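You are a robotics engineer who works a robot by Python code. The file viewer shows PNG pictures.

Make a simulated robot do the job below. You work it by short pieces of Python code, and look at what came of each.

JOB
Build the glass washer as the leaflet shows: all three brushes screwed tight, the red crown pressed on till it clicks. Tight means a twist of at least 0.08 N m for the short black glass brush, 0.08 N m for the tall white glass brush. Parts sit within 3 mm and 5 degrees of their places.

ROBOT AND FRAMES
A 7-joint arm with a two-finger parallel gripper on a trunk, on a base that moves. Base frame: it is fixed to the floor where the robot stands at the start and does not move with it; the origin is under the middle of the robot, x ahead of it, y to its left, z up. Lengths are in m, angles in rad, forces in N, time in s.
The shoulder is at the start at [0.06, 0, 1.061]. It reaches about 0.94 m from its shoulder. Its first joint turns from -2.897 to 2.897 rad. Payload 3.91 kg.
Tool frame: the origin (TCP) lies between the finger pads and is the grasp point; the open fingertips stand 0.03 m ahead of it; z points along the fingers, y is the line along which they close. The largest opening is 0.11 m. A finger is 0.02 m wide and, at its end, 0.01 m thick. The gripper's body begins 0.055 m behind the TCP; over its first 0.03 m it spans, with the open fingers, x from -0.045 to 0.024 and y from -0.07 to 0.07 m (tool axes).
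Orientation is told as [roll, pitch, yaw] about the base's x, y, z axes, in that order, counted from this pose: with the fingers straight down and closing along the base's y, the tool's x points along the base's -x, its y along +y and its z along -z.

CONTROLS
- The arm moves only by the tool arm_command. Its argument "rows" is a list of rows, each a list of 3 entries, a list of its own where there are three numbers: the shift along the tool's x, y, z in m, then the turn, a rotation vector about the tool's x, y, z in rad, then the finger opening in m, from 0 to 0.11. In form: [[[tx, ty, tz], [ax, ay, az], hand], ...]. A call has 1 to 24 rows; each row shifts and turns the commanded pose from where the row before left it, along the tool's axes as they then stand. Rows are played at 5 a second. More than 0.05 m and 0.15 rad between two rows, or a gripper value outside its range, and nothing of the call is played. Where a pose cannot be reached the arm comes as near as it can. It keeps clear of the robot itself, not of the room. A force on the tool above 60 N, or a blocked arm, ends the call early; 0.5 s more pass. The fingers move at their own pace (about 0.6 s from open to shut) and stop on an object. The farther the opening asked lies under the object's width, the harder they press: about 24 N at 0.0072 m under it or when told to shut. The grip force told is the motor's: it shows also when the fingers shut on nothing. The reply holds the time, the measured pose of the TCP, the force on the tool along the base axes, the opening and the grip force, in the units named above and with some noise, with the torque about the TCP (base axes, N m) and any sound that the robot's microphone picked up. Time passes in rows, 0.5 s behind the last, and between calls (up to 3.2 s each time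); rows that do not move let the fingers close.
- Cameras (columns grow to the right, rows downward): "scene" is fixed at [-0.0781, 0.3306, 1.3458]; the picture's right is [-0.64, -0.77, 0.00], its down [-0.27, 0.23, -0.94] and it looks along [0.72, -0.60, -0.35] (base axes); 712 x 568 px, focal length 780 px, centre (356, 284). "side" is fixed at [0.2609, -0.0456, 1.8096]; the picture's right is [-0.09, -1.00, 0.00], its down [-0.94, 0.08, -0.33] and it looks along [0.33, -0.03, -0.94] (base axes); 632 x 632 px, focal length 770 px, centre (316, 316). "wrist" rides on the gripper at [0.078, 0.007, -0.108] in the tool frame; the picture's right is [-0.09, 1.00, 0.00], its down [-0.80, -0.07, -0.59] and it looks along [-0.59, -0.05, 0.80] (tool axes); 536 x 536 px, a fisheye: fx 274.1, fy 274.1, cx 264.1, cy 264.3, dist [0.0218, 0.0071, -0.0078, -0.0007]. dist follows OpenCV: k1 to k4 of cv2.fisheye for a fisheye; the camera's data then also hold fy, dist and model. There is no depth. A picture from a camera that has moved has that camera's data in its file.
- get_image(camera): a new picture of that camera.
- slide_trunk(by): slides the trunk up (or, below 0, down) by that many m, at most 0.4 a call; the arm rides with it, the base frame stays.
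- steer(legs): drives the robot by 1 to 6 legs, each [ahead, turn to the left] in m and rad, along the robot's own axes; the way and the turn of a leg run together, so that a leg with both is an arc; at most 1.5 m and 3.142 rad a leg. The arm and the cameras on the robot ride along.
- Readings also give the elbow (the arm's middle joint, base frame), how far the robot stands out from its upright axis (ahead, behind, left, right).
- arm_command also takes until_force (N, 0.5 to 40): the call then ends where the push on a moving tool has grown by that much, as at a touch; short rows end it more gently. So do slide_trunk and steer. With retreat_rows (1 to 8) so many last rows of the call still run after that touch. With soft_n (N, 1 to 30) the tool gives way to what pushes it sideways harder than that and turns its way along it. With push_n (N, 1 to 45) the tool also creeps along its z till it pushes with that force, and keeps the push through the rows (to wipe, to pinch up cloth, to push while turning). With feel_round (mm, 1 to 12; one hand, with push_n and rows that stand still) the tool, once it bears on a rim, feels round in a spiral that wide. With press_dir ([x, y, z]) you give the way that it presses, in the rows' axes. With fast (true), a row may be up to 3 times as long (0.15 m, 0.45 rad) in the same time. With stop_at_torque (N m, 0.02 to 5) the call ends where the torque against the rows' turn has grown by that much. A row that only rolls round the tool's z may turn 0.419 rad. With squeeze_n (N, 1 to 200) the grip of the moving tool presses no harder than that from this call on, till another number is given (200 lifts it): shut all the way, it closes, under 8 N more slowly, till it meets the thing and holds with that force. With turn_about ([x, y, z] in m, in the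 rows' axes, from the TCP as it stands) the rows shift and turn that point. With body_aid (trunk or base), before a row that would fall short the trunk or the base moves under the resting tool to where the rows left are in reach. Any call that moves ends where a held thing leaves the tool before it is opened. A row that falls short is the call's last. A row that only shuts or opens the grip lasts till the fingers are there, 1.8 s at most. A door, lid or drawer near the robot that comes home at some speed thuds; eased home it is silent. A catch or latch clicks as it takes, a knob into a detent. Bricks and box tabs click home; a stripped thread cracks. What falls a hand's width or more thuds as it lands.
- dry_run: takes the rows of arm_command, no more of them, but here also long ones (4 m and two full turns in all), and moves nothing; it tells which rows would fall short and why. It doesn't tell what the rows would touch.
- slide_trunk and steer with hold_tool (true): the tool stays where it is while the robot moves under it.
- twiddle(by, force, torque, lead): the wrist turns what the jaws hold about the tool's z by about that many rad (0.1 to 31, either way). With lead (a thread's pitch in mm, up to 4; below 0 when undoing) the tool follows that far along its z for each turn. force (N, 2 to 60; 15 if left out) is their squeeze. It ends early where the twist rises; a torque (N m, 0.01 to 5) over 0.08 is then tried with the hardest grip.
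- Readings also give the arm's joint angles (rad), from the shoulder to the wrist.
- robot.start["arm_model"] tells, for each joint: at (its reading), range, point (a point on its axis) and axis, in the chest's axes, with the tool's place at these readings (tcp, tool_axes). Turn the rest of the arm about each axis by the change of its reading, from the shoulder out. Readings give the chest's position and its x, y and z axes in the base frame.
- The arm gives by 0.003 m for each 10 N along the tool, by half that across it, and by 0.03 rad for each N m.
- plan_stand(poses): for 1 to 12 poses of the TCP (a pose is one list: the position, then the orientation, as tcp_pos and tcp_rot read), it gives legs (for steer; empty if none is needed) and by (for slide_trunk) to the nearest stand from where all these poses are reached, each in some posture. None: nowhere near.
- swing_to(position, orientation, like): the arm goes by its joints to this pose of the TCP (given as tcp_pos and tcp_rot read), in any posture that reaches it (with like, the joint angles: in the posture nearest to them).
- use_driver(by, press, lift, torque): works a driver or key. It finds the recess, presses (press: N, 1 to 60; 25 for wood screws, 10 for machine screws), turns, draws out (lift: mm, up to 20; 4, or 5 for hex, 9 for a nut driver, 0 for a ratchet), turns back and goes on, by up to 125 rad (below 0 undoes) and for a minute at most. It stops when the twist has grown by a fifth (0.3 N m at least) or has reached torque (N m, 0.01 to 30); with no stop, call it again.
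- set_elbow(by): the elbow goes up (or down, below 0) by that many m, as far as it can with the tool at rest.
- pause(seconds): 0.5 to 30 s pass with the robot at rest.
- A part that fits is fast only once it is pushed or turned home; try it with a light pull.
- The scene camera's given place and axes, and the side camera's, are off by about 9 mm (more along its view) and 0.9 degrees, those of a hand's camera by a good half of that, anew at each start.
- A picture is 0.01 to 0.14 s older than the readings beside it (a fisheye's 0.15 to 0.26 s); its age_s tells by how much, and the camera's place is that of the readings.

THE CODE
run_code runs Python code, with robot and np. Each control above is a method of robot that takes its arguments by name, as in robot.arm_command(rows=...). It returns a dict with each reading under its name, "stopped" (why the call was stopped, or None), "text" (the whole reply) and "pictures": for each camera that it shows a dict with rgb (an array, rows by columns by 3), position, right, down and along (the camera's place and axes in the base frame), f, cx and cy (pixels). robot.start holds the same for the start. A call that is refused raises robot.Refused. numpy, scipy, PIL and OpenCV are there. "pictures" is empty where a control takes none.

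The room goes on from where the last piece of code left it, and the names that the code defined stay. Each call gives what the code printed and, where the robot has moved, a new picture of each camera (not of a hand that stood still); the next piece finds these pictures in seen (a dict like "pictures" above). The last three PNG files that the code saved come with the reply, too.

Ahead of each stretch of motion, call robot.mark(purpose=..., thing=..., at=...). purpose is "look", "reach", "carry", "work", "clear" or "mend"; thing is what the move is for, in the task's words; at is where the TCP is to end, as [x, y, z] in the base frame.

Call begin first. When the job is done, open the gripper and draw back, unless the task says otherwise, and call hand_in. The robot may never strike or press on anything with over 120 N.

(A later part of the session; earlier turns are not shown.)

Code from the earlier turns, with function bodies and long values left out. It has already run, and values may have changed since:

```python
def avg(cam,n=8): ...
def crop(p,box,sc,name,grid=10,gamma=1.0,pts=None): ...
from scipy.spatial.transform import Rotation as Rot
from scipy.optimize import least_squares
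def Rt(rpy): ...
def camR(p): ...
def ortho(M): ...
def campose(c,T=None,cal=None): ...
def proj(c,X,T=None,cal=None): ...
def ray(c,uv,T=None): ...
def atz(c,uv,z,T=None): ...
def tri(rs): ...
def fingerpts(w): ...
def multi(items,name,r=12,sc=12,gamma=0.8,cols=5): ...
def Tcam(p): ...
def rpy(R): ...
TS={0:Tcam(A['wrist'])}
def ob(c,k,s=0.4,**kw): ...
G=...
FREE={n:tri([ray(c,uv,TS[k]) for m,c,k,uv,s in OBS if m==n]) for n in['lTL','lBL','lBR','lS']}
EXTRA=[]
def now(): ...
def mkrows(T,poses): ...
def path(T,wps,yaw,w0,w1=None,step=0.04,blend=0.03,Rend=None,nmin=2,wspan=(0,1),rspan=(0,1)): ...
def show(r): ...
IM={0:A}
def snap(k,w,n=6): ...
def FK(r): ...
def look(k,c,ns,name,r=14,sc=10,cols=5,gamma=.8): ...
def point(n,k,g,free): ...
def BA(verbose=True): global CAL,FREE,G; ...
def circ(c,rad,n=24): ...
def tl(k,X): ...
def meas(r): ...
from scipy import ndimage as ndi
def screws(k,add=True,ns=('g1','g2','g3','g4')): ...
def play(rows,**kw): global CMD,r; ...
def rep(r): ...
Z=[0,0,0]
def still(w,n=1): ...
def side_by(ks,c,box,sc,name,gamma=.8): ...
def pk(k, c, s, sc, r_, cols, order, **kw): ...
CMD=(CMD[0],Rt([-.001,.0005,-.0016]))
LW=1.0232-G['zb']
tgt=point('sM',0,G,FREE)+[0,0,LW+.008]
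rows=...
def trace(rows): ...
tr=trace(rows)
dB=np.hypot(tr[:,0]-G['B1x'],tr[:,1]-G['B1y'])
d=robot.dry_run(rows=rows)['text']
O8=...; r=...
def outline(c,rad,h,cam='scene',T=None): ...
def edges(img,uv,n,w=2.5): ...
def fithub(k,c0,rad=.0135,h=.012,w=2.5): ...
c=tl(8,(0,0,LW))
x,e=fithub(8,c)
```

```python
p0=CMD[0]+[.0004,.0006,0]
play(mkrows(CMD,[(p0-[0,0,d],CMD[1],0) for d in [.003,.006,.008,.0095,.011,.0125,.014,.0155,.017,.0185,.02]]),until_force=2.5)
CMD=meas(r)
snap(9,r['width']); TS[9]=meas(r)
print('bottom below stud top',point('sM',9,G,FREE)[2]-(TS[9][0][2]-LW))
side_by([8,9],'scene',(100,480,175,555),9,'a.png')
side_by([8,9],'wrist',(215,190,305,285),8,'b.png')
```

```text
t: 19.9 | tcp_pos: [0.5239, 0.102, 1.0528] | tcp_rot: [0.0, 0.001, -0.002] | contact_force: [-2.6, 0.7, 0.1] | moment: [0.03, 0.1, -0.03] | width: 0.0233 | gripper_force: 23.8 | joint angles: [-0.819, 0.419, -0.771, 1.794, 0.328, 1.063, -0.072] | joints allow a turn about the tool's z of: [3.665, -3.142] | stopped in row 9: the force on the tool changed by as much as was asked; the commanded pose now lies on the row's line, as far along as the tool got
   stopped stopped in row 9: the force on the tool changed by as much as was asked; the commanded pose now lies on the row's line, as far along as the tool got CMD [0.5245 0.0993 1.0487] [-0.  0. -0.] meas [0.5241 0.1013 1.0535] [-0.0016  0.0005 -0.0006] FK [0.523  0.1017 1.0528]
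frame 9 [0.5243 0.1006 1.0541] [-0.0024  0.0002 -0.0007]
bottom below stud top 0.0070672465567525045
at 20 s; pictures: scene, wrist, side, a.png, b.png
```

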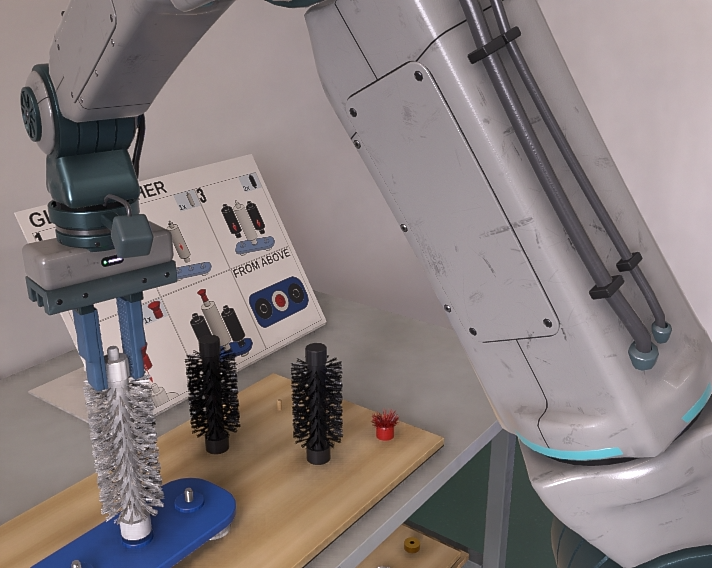

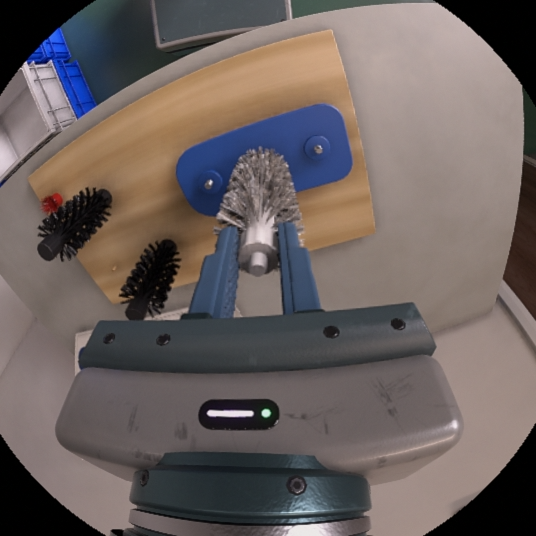

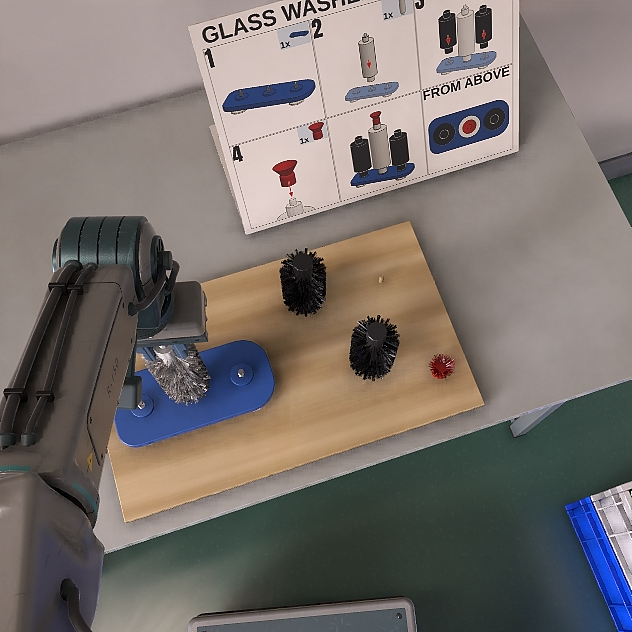

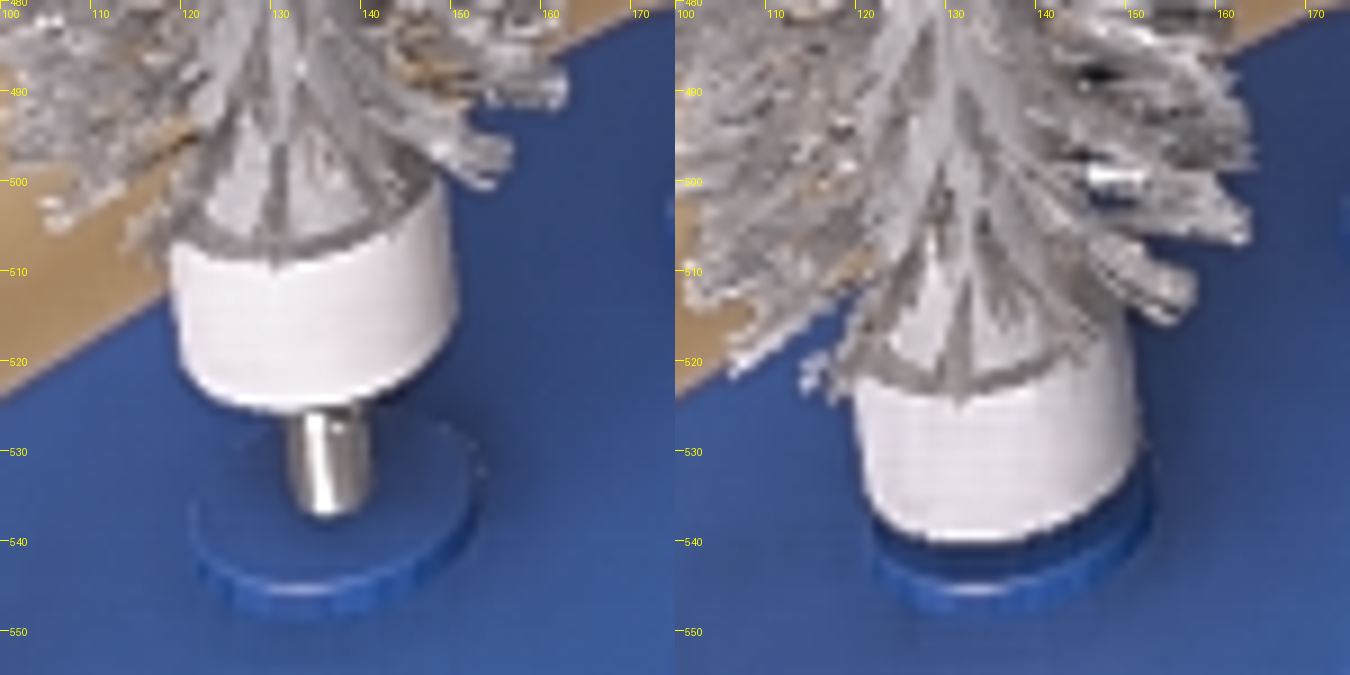

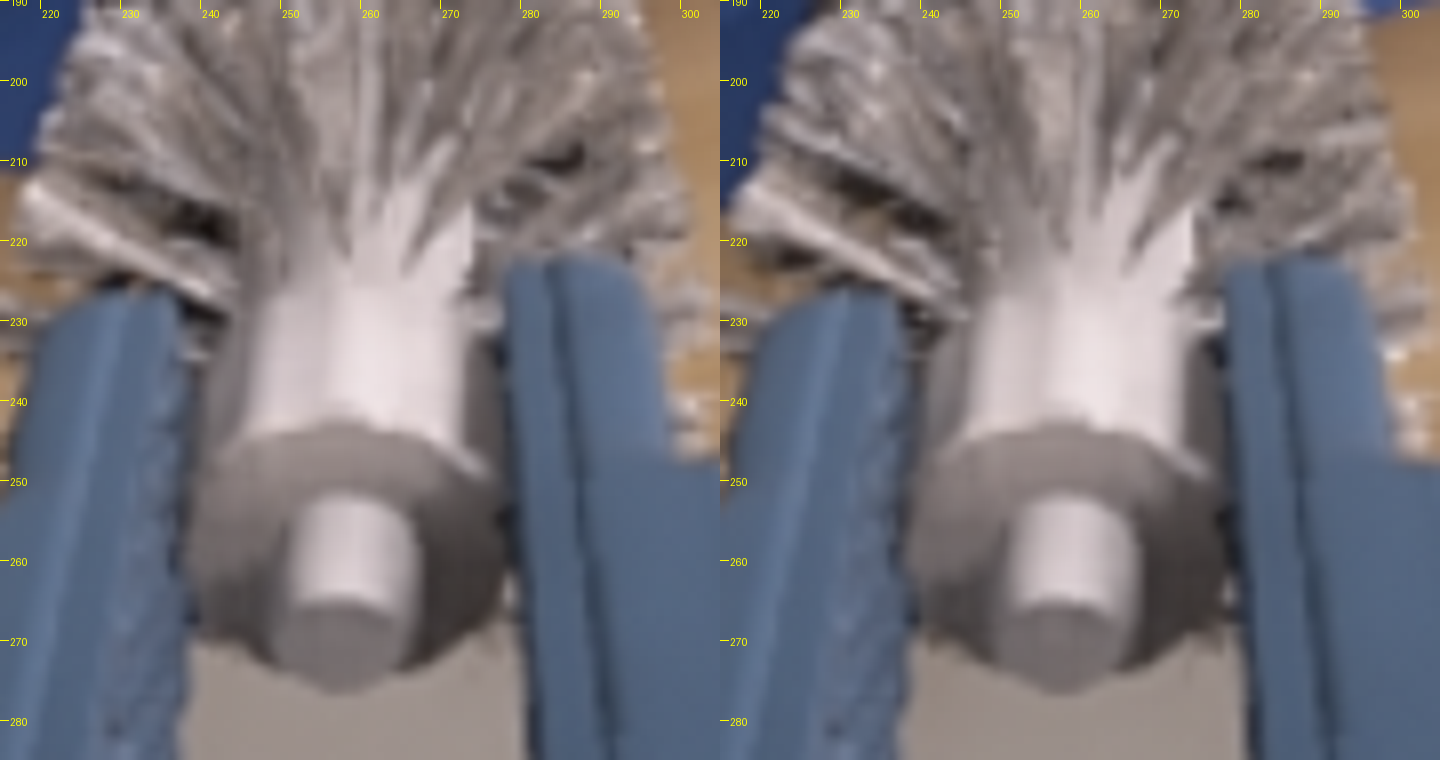

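```python
r=robot.pause(seconds=.6); rep(r)
snap(9,r['width']); TS[9]=meas(r)
def gap(k,s,g0):
    c=point('b'+s,0,G,FREE); p,_=campose('scene'); v=(c-p)[:2]; v/=np.linalg.norm(v); lat=np.array([-v[1],v[0],0])
    x=np.array([g0,0,.014]); f=lambda x:outline(c+[0,0,x[0]]+lat*x[1],x[2],.012)
    for it in range(3):
        uv,n=f(x); e=edges(IM[k]['scene']['rgb'],uv,n,2.5 if it==0 else 1.5)
        o=least_squares(lambda x:((f(x)[0]-e)*n).sum(1),x,x_scale=.001,loss='soft_l1',f_scale=.3); x=o.x
    print('gap mm %.2f lateral %.2f radius %.2f rms %.2f'%(*(x*1000),np.sqrt(np.mean(o.fun**2)))); return x[0]
gap(8,'M',.021);gap(9,'M',.006)
screws(9,False)
```

```text
t: 20.5 | tcp_pos: [0.5239, 0.102, 1.0528] | tcp_rot: [0.0, 0.001, -0.002] | contact_force: [-4.0, 1.1, 0.6] | mean force: [-3.43, 0.92, 0.07] | moment: [0.06, 0.07, 0.03] | width: 0.0233 | gripper_force: 23.5 | joint angles: [-0.819, 0.419, -0.771, 1.794, 0.328, 1.063, -0.072]
   stopped None CMD [0.5241 0.1013 1.0535] [-0.0016  0.0005 -0.0006] meas [0.5241 0.1013 1.0535] [-0.0016  0.0005 -0.0007] FK [0.523  0.1016 1.0528]
frame 9 [0.5243 0.1006 1.0541] [-0.0024  0.0002 -0.0007]
gap mm 22.50 lateral -0.61 radius 14.00 rms 0.14
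gap mm 5.94 lateral 0.21 radius 14.00 rms 0.13
g1 [ 60.1 302.2] [1.85 0.95] 10.5
g2 [ 85.9 295.6] [1.75 0.85] 10.2
g3 [144.8 280.9] [1.6 1. ] 8.8
g4 [167.8 274.9] [1.95 0.7 ] 8.3
at 21 s; pictures: scene, wrist, side
```

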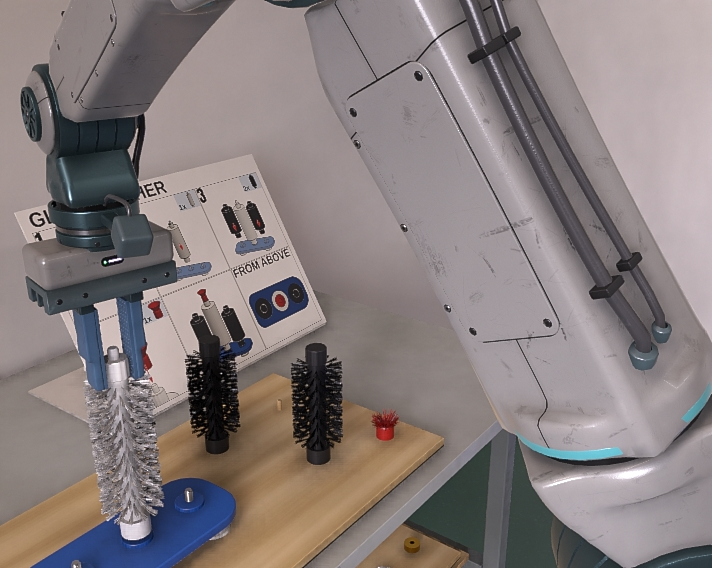

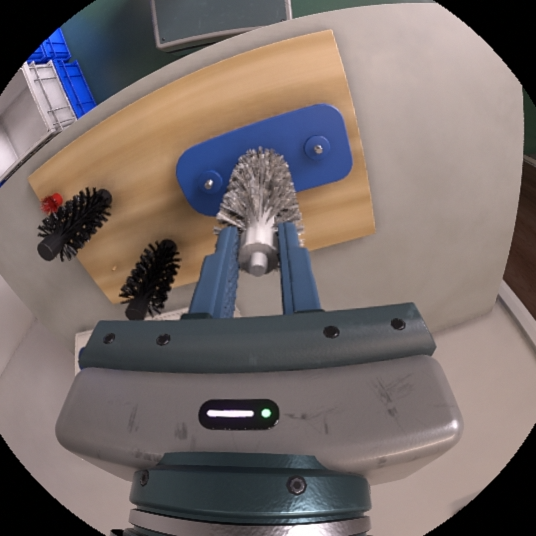

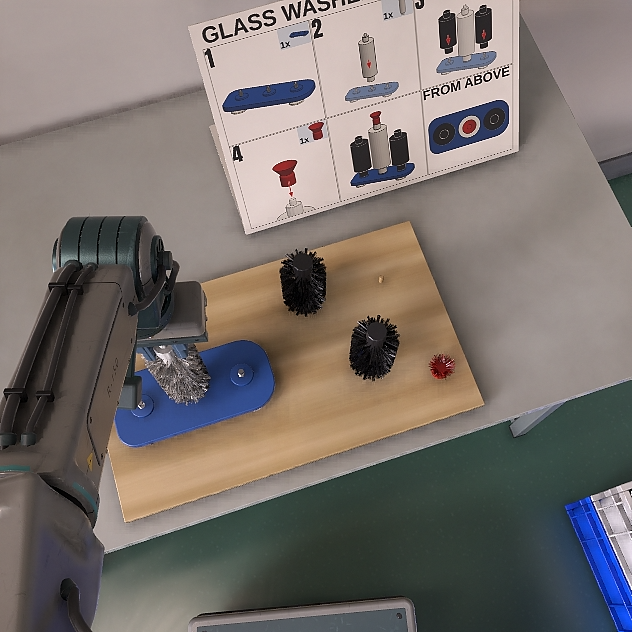

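```python
robot.mark(purpose='work',thing='tall white glass brush',at=[0.524,0.101,1.048])
r=robot.twiddle(by=6.28,force=15,torque=0.13,lead=1.25); rep(r)
snap(10,r['width']); TS[10]=meas(r)
gap(10,'M',.0045)
side_by([9,10],'scene',(100,480,175,555),9,'a.png')
side_by([9,10],'wrist',(215,190,305,285),8,'b.png')
```

```text
t: 35.5 | tcp_pos: [0.5258, 0.1019, 1.051] | tcp_rot: [-0.005, 0.002, -3.114] | contact_force: [0.2, -0.7, 0.0] | mean force: [-0.16, -0.56, 0.01] | moment: [-0.04, 0.0, -0.02] | width: 0.0566 | gripper_force: 0.1 | joint angles: [-1.045, 0.572, -1.136, 1.799, 0.576, 1.145, 2.834] | fingers rolled: 6.283 | strokes: 3
   stopped None CMD [0.5241 0.1013 1.0535] [-0.0016  0.0005 -0.0006] meas [0.5247 0.1019 1.0507] [-0.0055  0.0017 -3.1145] FK [0.5235 0.1015 1.0514]
frame 10 [0.5237 0.1019 1.0504] [-0.0055  0.0005 -3.1134]
gap mm 5.13 lateral 0.99 radius 14.08 rms 0.26
at 36 s; pictures: scene, wrist, side, a.png, b.png
```

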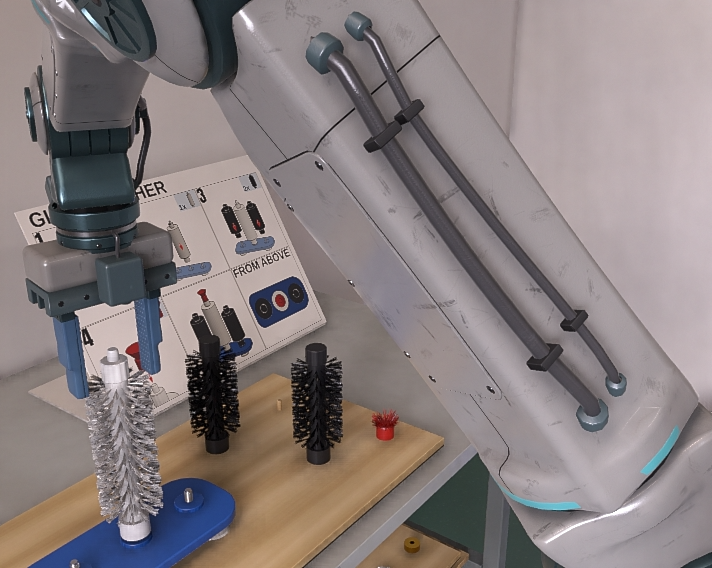

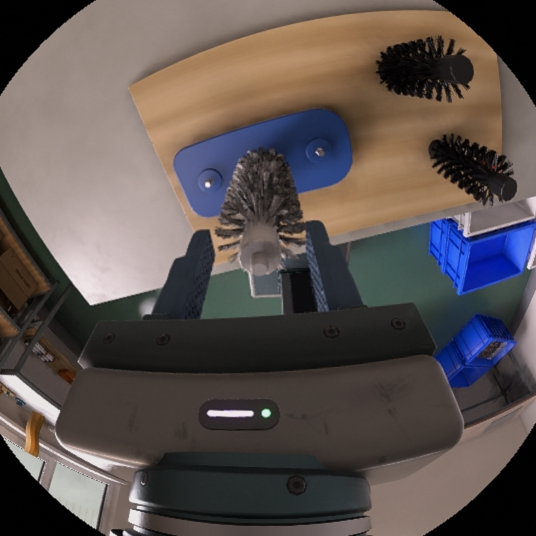

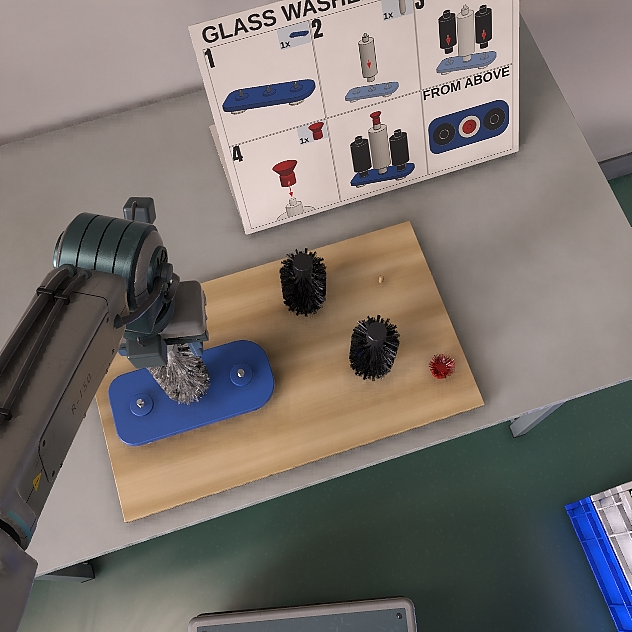

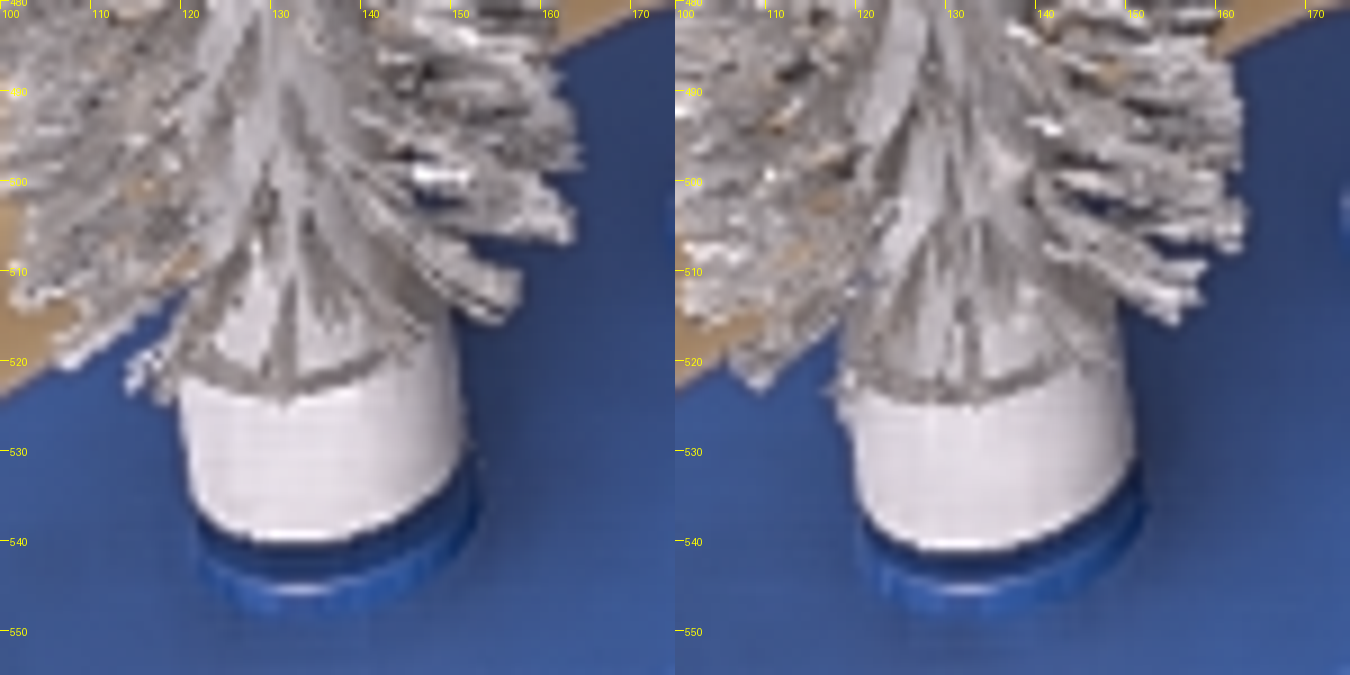

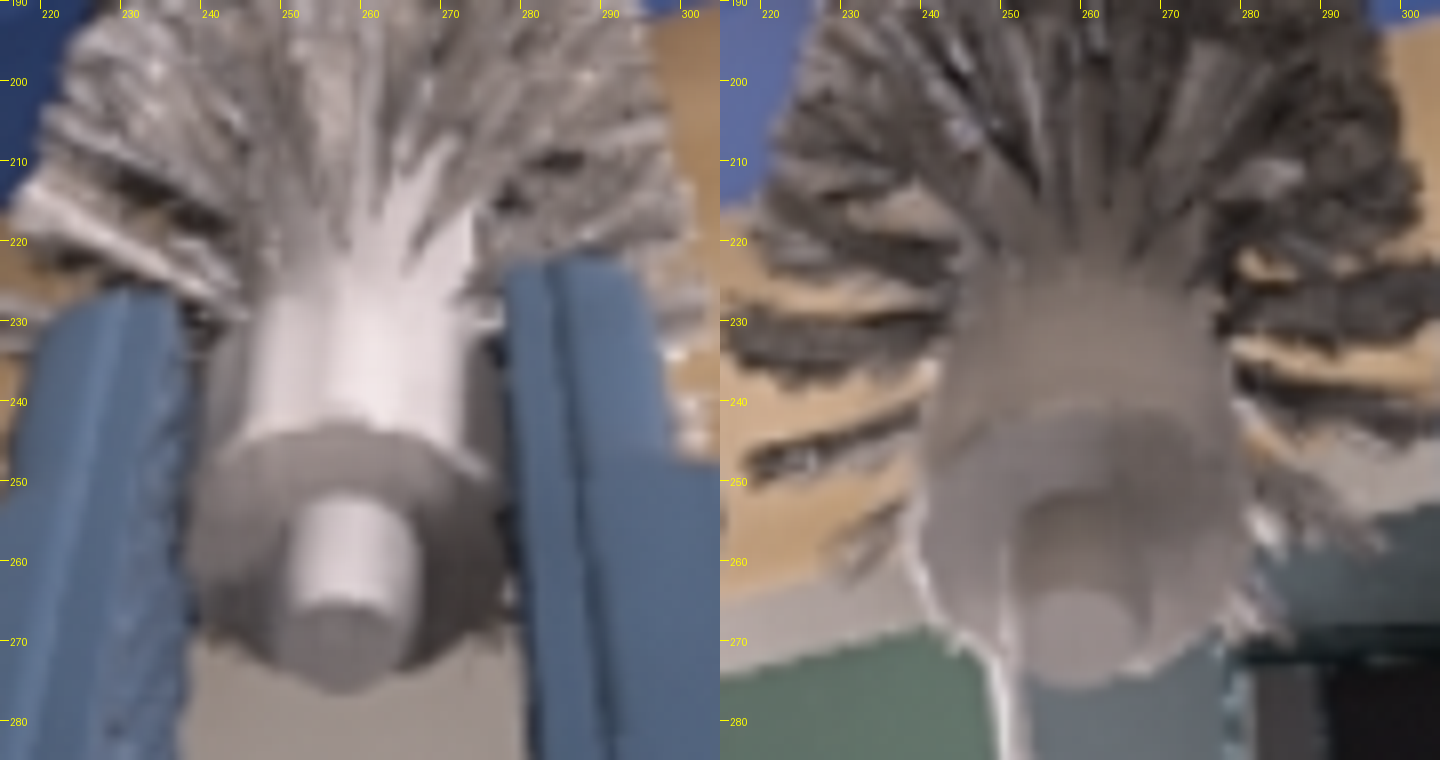

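```python
print(r['text'])
def shift(k0,k1,c,uv,rad=9,guess=(0,0),rv=None):
    a=IM[k0][c]['rgb'];b=IM[k1][c]['rgb']; rv=rv or rad
    U,V=np.meshgrid(uv[0]+np.arange(-rad,rad+.1,.5),uv[1]+np.arange(-rv,rv+.1,.5))
    def pre(im):
        g=np.log(im+8); return [ndi.spline_filter(ndi.gaussian_filter(g[:,:,i],.7)-ndi.gaussian_filter(g[:,:,i],3)) for i in(0,2)]
    a=pre(a);b=pre(b)
    def smp(im,d):
        v=np.concatenate([ndi.map_coordinates(ch,[V+d[1]-.5,U+d[0]-.5],order=3,prefilter=False,mode='nearest').ravel() for ch in im]); v=v-v.mean(); return v/np.linalg.norm(v)
    t=smp(a,(0,0)); best=max(((t@smp(b,(guess[0]+i,guess[1]+j)),guess[0]+i,guess[1]+j) for i in range(-4,5) for j in range(-4,5)))
    o=least_squares(lambda d:smp(b,d)-t,np.array(best[1:])+.01,diff_step=None); return o.x,t@smp(b,o.x)
def basemove(k,ns=('bR','bL')):
    out={}
    for n in ns:
        X=point(n,0,G,FREE); uv=proj('side',X); d,q=shift(0,k,'side',uv,12); out[n]=atz('side',uv+d,X[2])-X
        print(n,'side px',d,round(q,2),'mm',out[n]*1000)
    return out
bm=basemove(10)
print('scene bR',shift(0,9,'scene',(189,501),16),shift(0,10,'scene',(189,501),16))
print('hub edge',shift(9,10,'scene',(135,537),12,rv=3),'boss edge',shift(9,10,'scene',(135,548),10,rv=3))
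side_by([9,10],'scene',(85,335,150,395),10,'a.png')
```

```text
t: 35.5
tcp_pos: [0.5258, 0.1019, 1.051]
tcp_rot: [-0.005, 0.002, -3.114]
contact_force: [0.2, -0.7, 0.0]
mean force: [-0.16, -0.56, 0.01]
moment: [-0.04, 0.0, -0.02]
width: 0.0566
gripper_force: 0.1
joint angles: [-1.045, 0.572, -1.136, 1.799, 0.576, 1.145, 2.834]
elbow: [0.199, 0.1719, 1.3702]
trunk travel left (down, up): [-0.506, 0.104]
robot x, y, heading: [-0.0007, 0.0014, 0.002]
stands out: [0.628, 0.25, 0.258, 0.258]
chest position: [-0.0014, -0.0001, 1.0607]
chest axes: [[1.0, 0.0001, 0.0], [-0.0001, 1.0, 0.0002], [0.0, -0.0002, 1.0]]
fingers rolled: 6.283
strokes: 3
bR side px [-0.3112 -0.1896] 0.8 mm [0.2869 0.3855 0.    ]
bL side px [-0.5575 -1.4956] 0.9 mm [2.0043 0.6917 0.    ]
scene bR (array([-0.1154, -0.1293]), np.float64(0.9586955742618334)) (array([-0.3908,  0.076 ]), np.float64(0.946125345687441))
hub edge (array([-0.7334,  0.8974]), np.float64(0.9933620479255708)) boss edge (array([-0.8503,  0.0175]), np.float64(0.9576915176235962))
at 36 s; pictures: a.png
```

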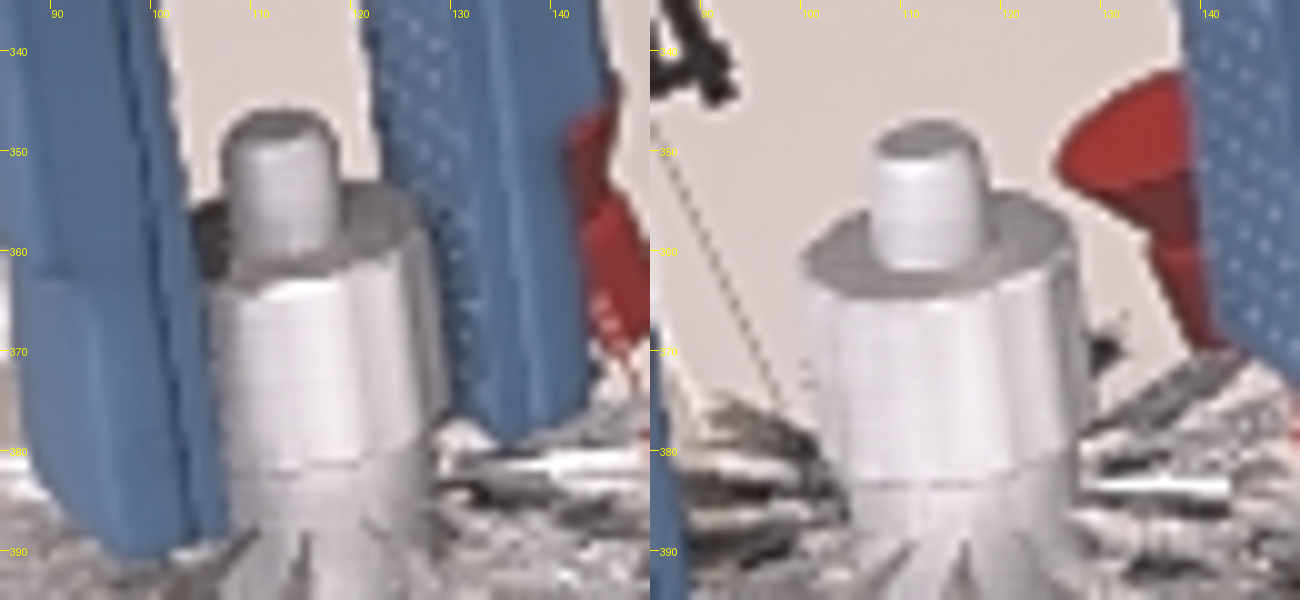

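```python
r=robot.twiddle(by=31,force=15,torque=0.13,lead=1.1); rep(r)
snap(11,r['width']); TS[11]=meas(r)
gap(11,'M',.001)
bm=basemove(11)
side_by([10,11],'scene',(100,480,175,555),9,'a.png')
side_by([10,11],'scene',(85,335,150,400),10,'b.png')
```

```text
t: 108.0 | tcp_pos: [0.5247, 0.1021, 1.046] | tcp_rot: [0.003, -0.007, 2.246] | contact_force: [-0.7, 0.4, 0.5] | mean force: [-0.09, 0.43, -0.16] | moment: [-0.03, 0.02, 0.0] | width: 0.0566 | gripper_force: 0.1 | joint angles: [-0.04, 0.342, 0.213, 1.801, -0.077, 1.011, -1.962] | fingers rolled: 23.981 | strokes: 8 | stopped: the twist at the wrist rose to the torque asked for
   stopped the twist at the wrist rose to the torque asked for CMD [0.5241 0.1013 1.0535] [-0.0016  0.0005 -0.0006] meas [0.5241 0.102  1.0465] [ 0.0017 -0.0076  2.2447] FK [0.5232 0.1016 1.0463]
frame 11 [0.5236 0.1019 1.047 ] [ 0.0009 -0.009   2.244 ]
gap mm 1.36 lateral 0.98 radius 14.01 rms 0.26
bR side px [-0.2982 -0.1948] 0.85 mm [0.2923 0.3684 0.    ]
bL side px [-0.9376  4.348 ] 0.1 mm [-5.5293  1.2263  0.    ]
at 108 s; pictures: scene, wrist, side, a.png, b.png
```

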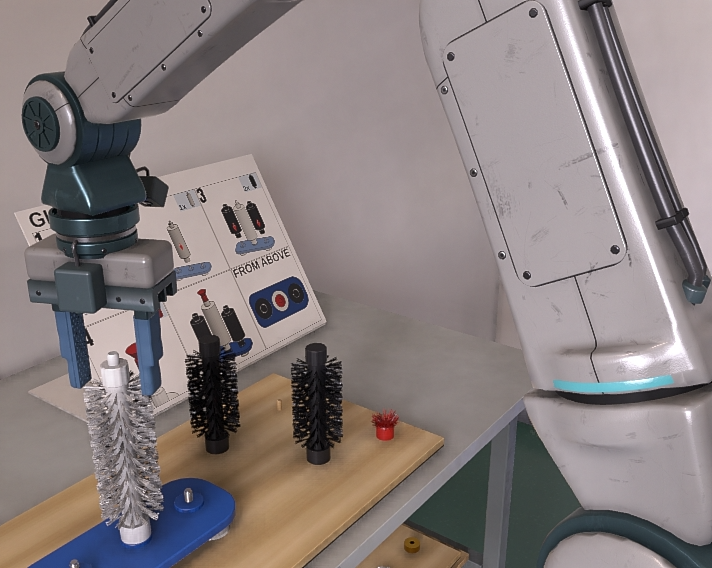

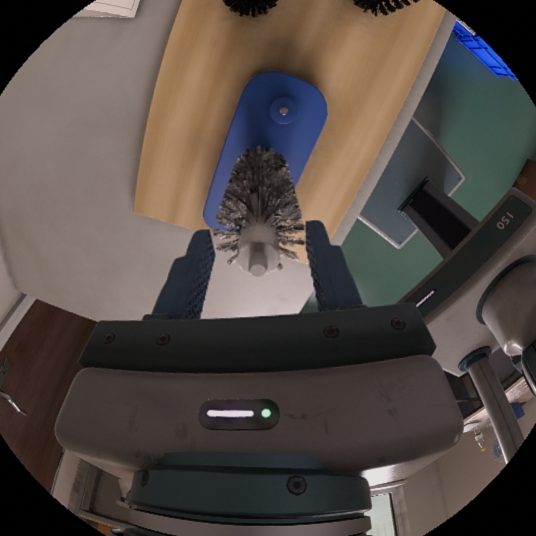

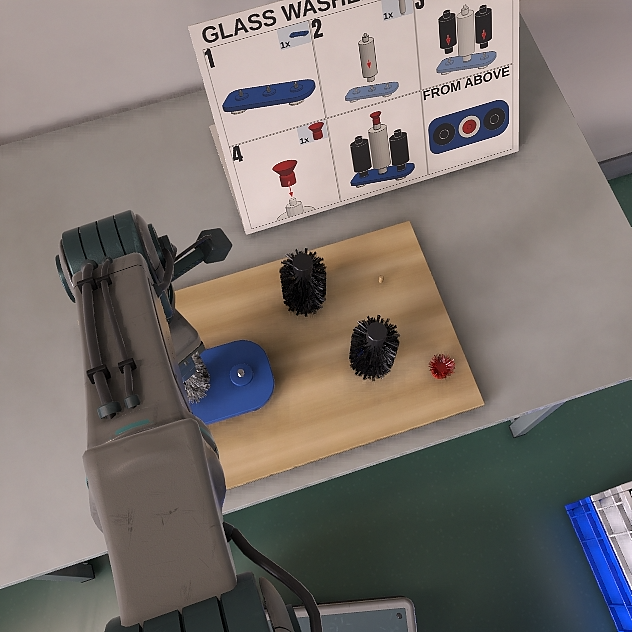

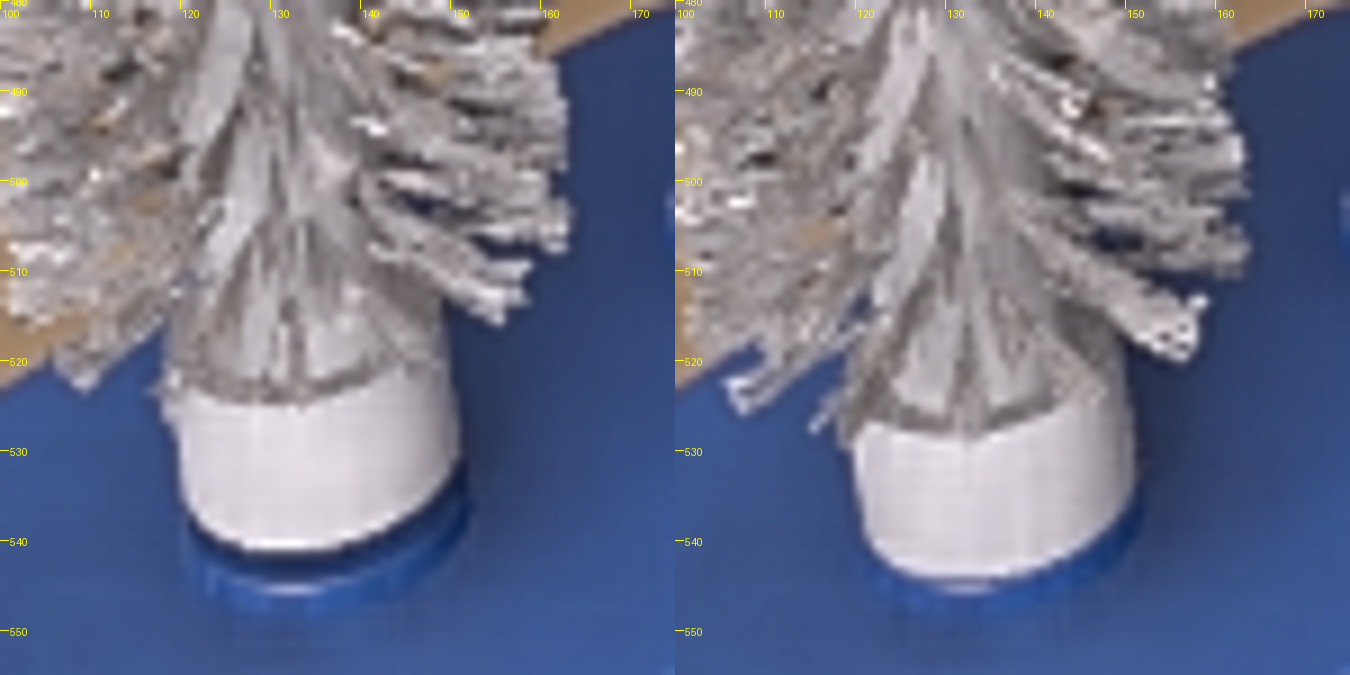

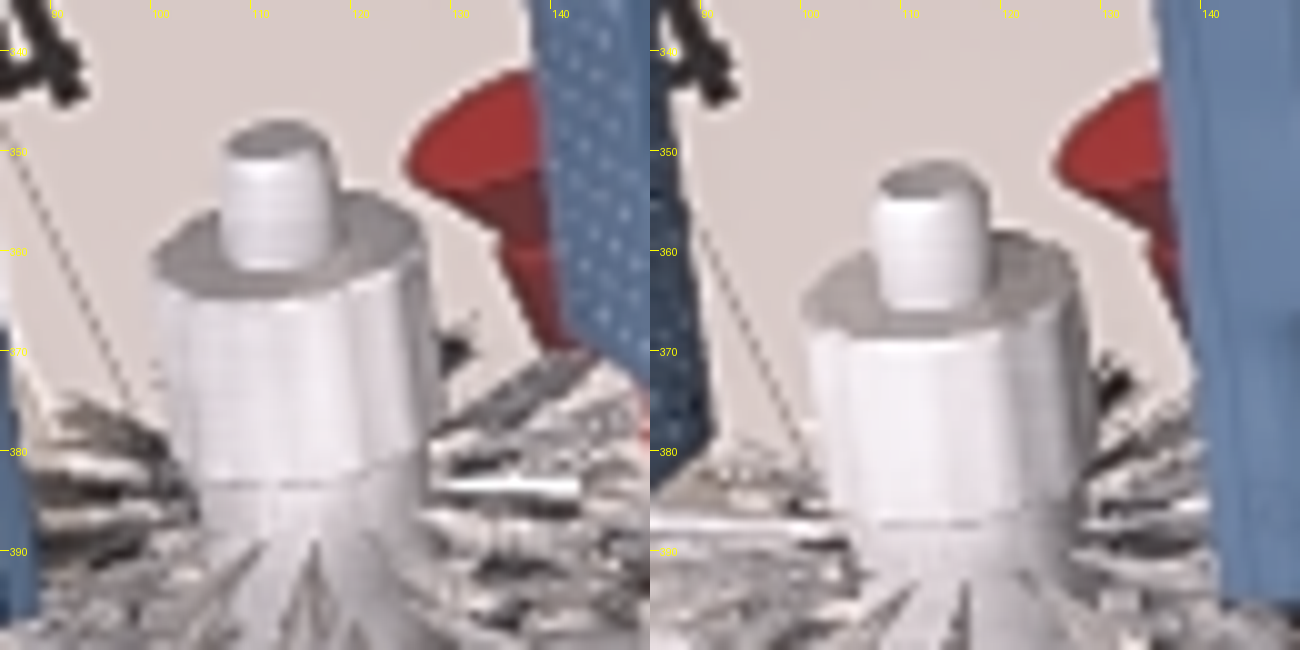

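```python
CMD=meas(r); CMD=(CMD[0],Rt([0.001,-.004,2.245]))
robot.mark(purpose='reach',thing='short black glass brush',at=[float(G['B2x']),float(G['B2y']),0.983])
tgt=np.array([G['B2x'],G['B2y'],1.025])
rows=path(CMD,[(CMD[0][0],CMD[0][1],1.115),(tgt[0],tgt[1],1.085),tgt],1.9,.0566,.042,step=.032,blend=.04,wspan=(.3,.5),rspan=(.15,.95))
print(trace(rows)[:6]); d=robot.dry_run(rows=rows)['text']; print(d)
assert d.startswith('every')
play(rows)
r=robot.pause(seconds=.5); rep(r)
snap(12,r['width']); TS[12]=meas(r)
O12=['B2t','B1t','Ct','NR','lBL','lBR']
look(12,'wrist',O12,'b.png',r=25,sc=8,cols=3)
bm=basemove(12)
```

```text
[[0.5241 0.102  1.0505]
 [0.5241 0.102  1.0625]
 [0.5242 0.1016 1.0823]
 [0.5251 0.0893 1.1059]
 [0.5274 0.0605 1.1097]
 [0.5297 0.0311 1.1059]]
every row is in reach
t: 111.5 | tcp_pos: [0.543, -0.1328, 1.0239] | tcp_rot: [0.001, -0.008, 1.899] | contact_force: [0.9, 0.1, 1.1] | moment: [0.04, -0.04, -0.01] | width: 0.0422 | gripper_force: 0.1 | joint angles: [0.304, 0.422, 0.044, 1.737, -0.014, 0.988, -2.155] | joints allow a turn about the tool's z of: [6.109, -1.745]
   stopped None CMD [ 0.5425 -0.1316  1.025 ] [0.  0.  1.9] meas [ 0.543  -0.1327  1.0243] [ 0.0009 -0.0088  1.8995] FK [ 0.5419 -0.1324  1.0243]
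t: 112.0 | tcp_pos: [0.543, -0.1325, 1.024] | tcp_rot: [0.0, -0.008, 1.899] | contact_force: [0.3, -0.9, -0.7] | mean force: [0.02, 0.2, 0.01] | moment: [0.0, 0.0, 0.03] | width: 0.0422 | gripper_force: 0.0 | joint angles: [0.304, 0.422, 0.044, 1.737, -0.014, 0.988, -2.155]
   stopped None CMD [ 0.5425 -0.1316  1.025 ] [0.  0.  1.9] meas [ 0.543  -0.1324  1.0243] [ 0.0006 -0.0087  1.8996] FK [ 0.5419 -0.1324  1.0243]
frame 12 [ 0.543  -0.1323  1.0247] [ 0.0011 -0.0099  1.901 ]
B2t [259.7 223. ] box 235 198
B1t [131.8 283. ] box 107 258
Ct [297.2  89.5] box 272 64
NR [352.9  59.2] box 328 34
lBL [102.2 239.8] box 77 215
lBR [ 62.1 -42.4] box 37 -67
bR side px [-0.3233 -0.2133] 0.85 mm [0.3198 0.3994 0.    ]
bL side px [-0.6033 -1.5511] 0.9 mm [2.0815 0.7492 0.    ]
at 112 s; pictures: scene, wrist, side, b.png
```

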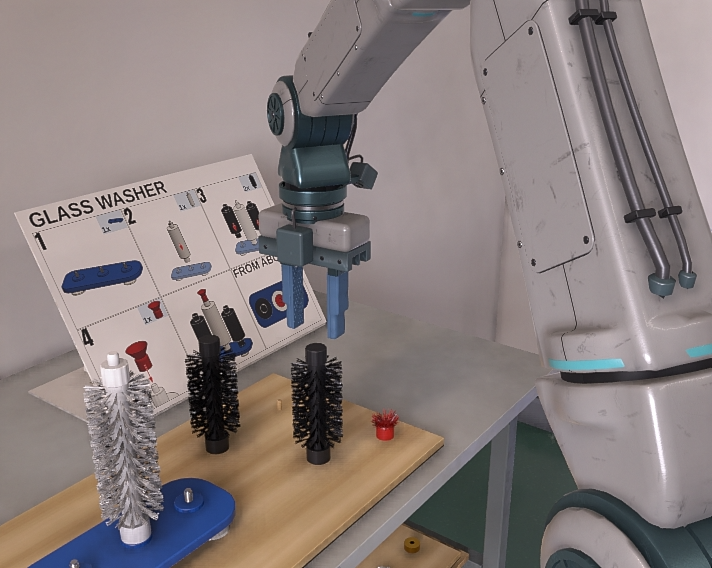

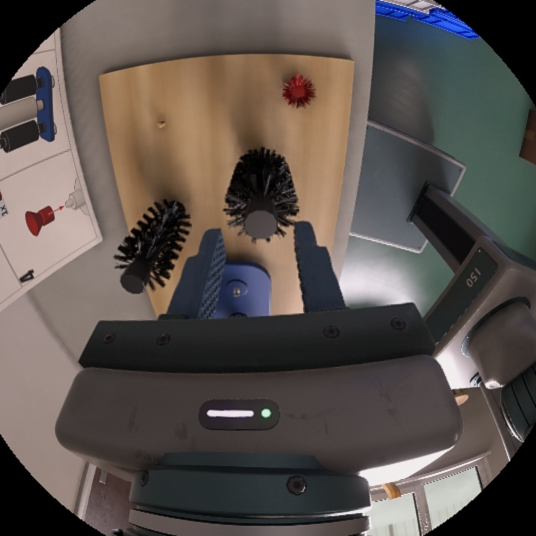

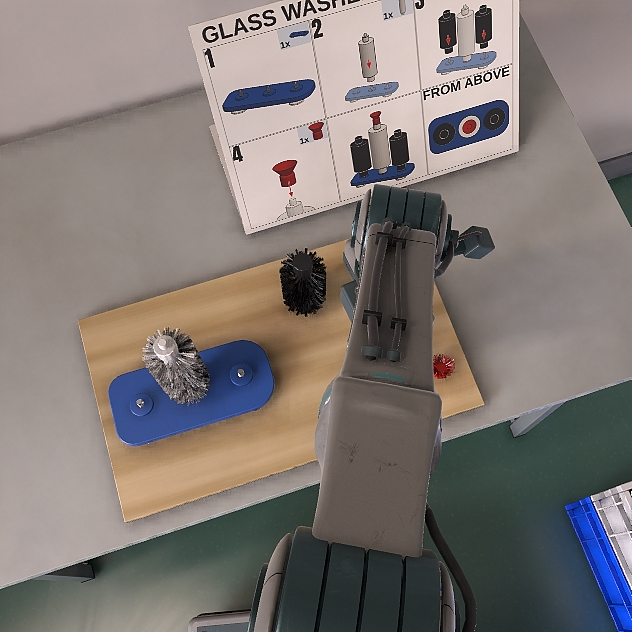

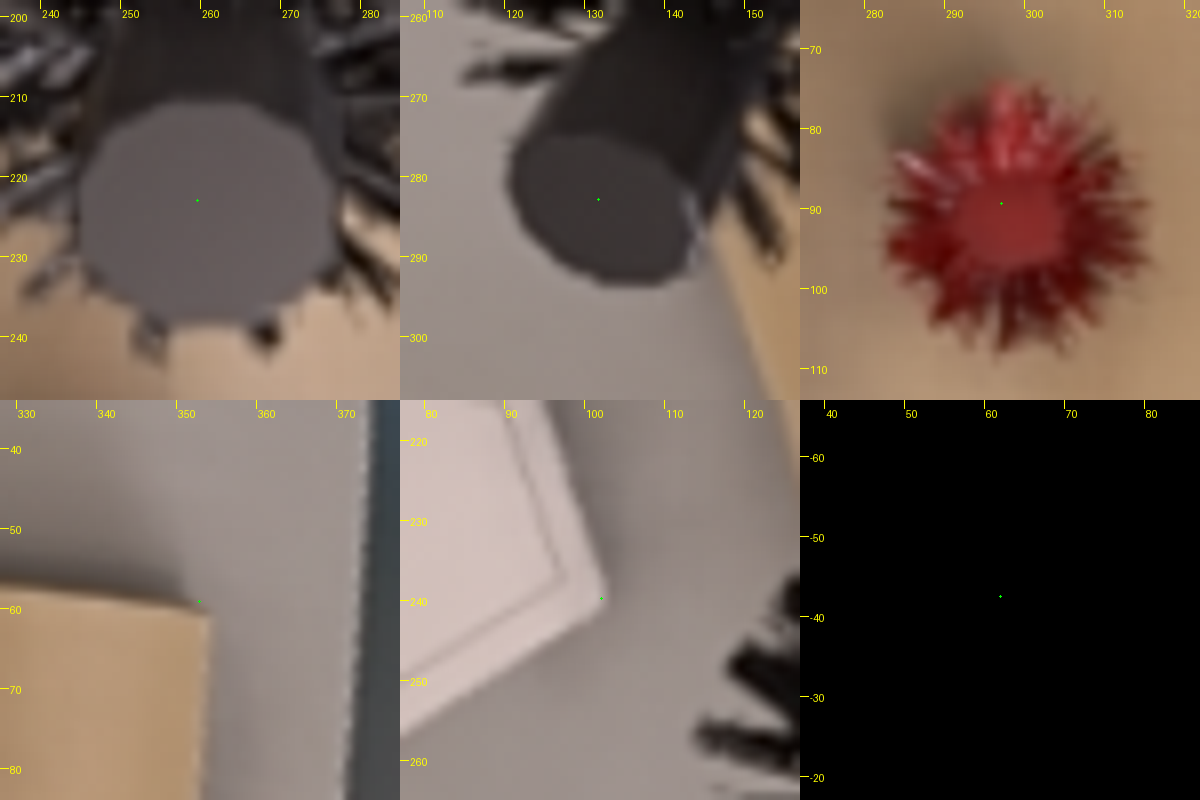

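```python
pk(12,'wrist',.45,8,25,3,O12,B2t=(209,215),B1t=(603,212),Ct=(1009,219),NR=(210,614),lBL=(608,602))
FREE['FR']=atz('side',(410.3,222),G['zb']); FREE['peg']=np.array([G['Wx'],G['Wy'],G['zb']+.014])
print('FK rpy',rpy(FK(r)[1]))
multi([(IM[8]['side'],(410,222)),(IM[8]['side'],(381,279)),(IM[12]['scene'],(274,374)),(IM[12]['wrist'],(99,74)),(IM[12]['wrist'],(161,124)),(IM[8]['wrist'],(115,298)),(IM[8]['wrist'],(118,263)),(IM[12]['wrist'],(236,292)),(IM[12]['side'],(162,342)),(IM[12]['scene'],(113,358))],'a.png')
```

```text
FK rpy [ 0.0006 -0.0081  1.8988]
at 112 s; pictures: a.png
```

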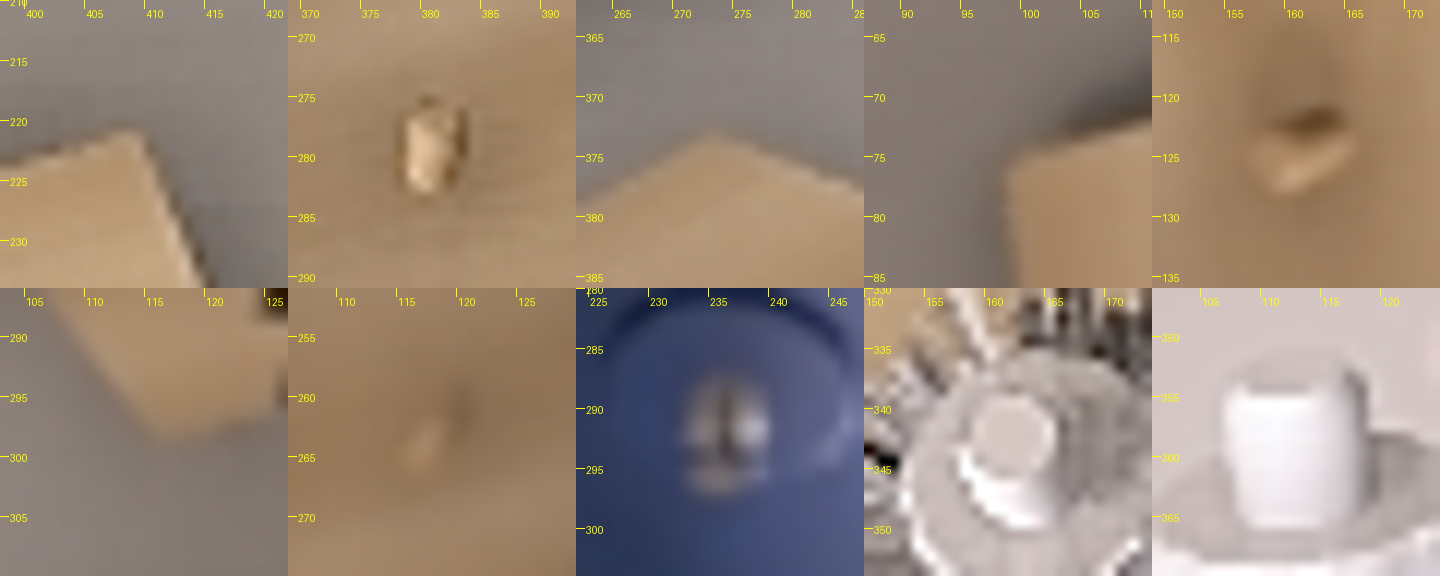

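```python
del FREE['peg']
ob('side',0,.5,FR=(409.5,220.5)); ob('scene',0,.6,FR=(273.3,372.8)); ob('wrist',12,.5,FR=(98.5,75)); ob('wrist',8,.5,FR=(116.3,299))
FREE['pin']=np.array([.525,.1,1.046]); ob('side',0,.3,pin=(162.5,342.2)); ob('scene',0,.4,pin=(112.8,353))
FREE['R2']=point('sR',0,G,FREE); ob('wrist',12,.6,R2=(236,295.7))
EXTRA.append(lambda g,f:(f['R2']-point('sR',0,g,f)-[.0003,.0004,0])/.0001)
EXTRA.append(lambda g,f:(f['FR'][2]-g['zb'])/.0002)
EXTRA.append(lambda g,f:(f['pin'][:2]-[g['Mx']+.0012,g['My']+.00057])/.0004)
BA()
print('world offset',point('B2t',12,G,FREE)-TS[12][0],rpy(TS[12][1]))
print('pin',FREE['pin'],'expected z',G['zb']+G['hboss']+G['hWp'])
```

```text
zb=0.8303(1.0) hs=0.0377(0.5) hboss=0.0237(0.5) hB=0.1431(0.5) hW=0.1830(0.6) hWp=0.1925(0.6) hC=0.0176(2.0) Mx=0.5240(0.5) My=0.0998(0.5) ang=-1.3419(2.4) sp=0.0658(0.2) B1x=0.6359(0.4) B1y=-0.0532(0.4) B2x=0.5419(0.4) B2y=-0.1313(0.3) Wx=0.6613(0.5) Wy=-0.1597(0.4) Cx=0.5274(0.5) Cy=-0.2218(0.5) NRx=0.4782(0.6) NRy=-0.2734(0.5) NLx=0.3695(0.8) NLy=0.1926(0.9) FLx=0.6411(0.9) FLy=0.2554(1.0) fw=0.0096(0.2) fz=0.0301(0.7) gx=0.0227(0.3) gz=-0.0630(0.8) gy1=0.0458(0.1) gy2=0.0252(0.1) W2x=0.6619(0.5) W2y=-0.1594(0.4)
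{'scene': array([-0.0015, -0.005 ,  0.0015, -0.0125,  0.0068,  0.0034]), 'side': array([-0.0016, -0.0028,  0.0028,  0.0073, -0.0092, -0.0005]), 'wrist': array([ 0.0045, -0.0027, -0.0075,  0.0033, -0.0056,  0.0035])}
{0: array([ 0.0005,  0.0004,  0.0004,  0.001 , -0.001 ,  0.    ]), 1: array([ 0.0003,  0.0009,  0.0009,  0.0015, -0.0002, -0.001 ]), 2: array([-0.0002, -0.0001,  0.0001, -0.0003, -0.0006, -0.0001]), 4: array([-0.0009, -0.    , -0.0005, -0.0017,  0.0011, -0.0005]), 8: array([-0.0003, -0.0006, -0.0005, -0.0014,  0.0007,  0.0009]), 12: array([ 0.0005, -0.0004, -0.0003, -0.0002, -0.0005,  0.0005])}
rms 0.6653270795656157
lBR scene 0 [1.2948 0.2097]
Wt wrist 1 [-0.2086  0.874 ]
B2t wrist 1 [-0.0329 -0.9267]
fpp wrist 1 [-1.3594  0.2668]
fpp scene 1 [ 0.9313 -1.4419]
world offset [-0.0015  0.0015 -0.0506] [ 0.0002 -0.0083  1.9001]
pin [0.5252 0.1002 1.0476] expected z 1.0465319190687035
at 112 s; pictures: none, as the robot has not moved
```

```python
CMD=(TS[12][0].copy(),Rt([0.0004,-.0075,1.9]))
tgt=point('B2t',12,G,FREE)+[0,0,.0105]
play(path(CMD,[tgt],1.9,.042,.042,step=.014))
r=robot.pause(seconds=.5); rep(r)
snap(13,r['width']); TS[13]=meas(r)
def fittop(k,z,x0=(0,0),rad=.011):
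    T=(np.zeros(3),np.eye(3)); x=np.array([x0[0],x0[1],rad])
    def f(x):
        uv=proj('wrist',circ((x[0],x[1],z),x[2],60),T); t=np.roll(uv,-1,0)-np.roll(uv,1,0); t/=np.linalg.norm(t,axis=1)[:,None]; return uv,np.c_[t[:,1],-t[:,0]]
    for it in range(4):
        uv,n=f(x); e=edges(IM[k]['wrist']['rgb'],uv,n,3.5 if it<2 else 1.5)
        o=least_squares(lambda x:((f(x)[0]-e)*n).sum(1),x,x_scale=.001,loss='soft_l1',f_scale=.3); x=o.x
    crop(IM[k]['wrist'],(200,190,320,290),8,'a.png',gamma=.7,pts=np.r_[f(x)[0],proj('wrist',circ((0,0,z),.002,12),T)])
    w=TS[k][1]@np.array([x[0],x[1],0]); print('top in tool mm',x*1000,'world',w*1000); return w
w=fittop(13,.0105)
```

```text
t: 113.3 | tcp_pos: [0.5408, -0.1309, 0.9827] | tcp_rot: [0.003, 0.005, 1.898] | contact_force: [-0.2, -0.5, 0.9] | moment: [0.01, 0.01, 0.0] | width: 0.0422 | gripper_force: 0.1 | joint angles: [0.297, 0.468, 0.04, 1.796, -0.03, 0.878, -2.142] | joints allow a turn about the tool's z of: [6.109, -1.745]
   stopped None CMD [ 0.5419 -0.1313  0.9839] [0.  0.  1.9] meas [ 0.5402 -0.1317  0.9831] [0.0031 0.0039 1.8998] FK [ 0.5392 -0.132   0.9834]
t: 113.8 | tcp_pos: [0.5411, -0.1305, 0.9829] | tcp_rot: [0.003, 0.005, 1.898] | contact_force: [0.2, 1.1, 0.6] | mean force: [-0.37, 0.1, 0.11] | moment: [0.01, -0.01, -0.02] | width: 0.0422 | gripper_force: 0.0 | joint angles: [0.297, 0.468, 0.04, 1.796, -0.03, 0.88, -2.14]
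   stopped None CMD [ 0.5419 -0.1313  0.9839] [0.  0.  1.9] meas [ 0.5405 -0.1313  0.9834] [0.0037 0.0034 1.8991] FK [ 0.5389 -0.1319  0.9834]
frame 13 [ 0.54   -0.1321  0.9838] [0.0038 0.0021 1.9014]
top in tool mm [-0.9928 -1.9955 11.2395] world [ 1.5689  1.5831 -0.0108]
at 114 s; pictures: scene, wrist, side, a.png
```

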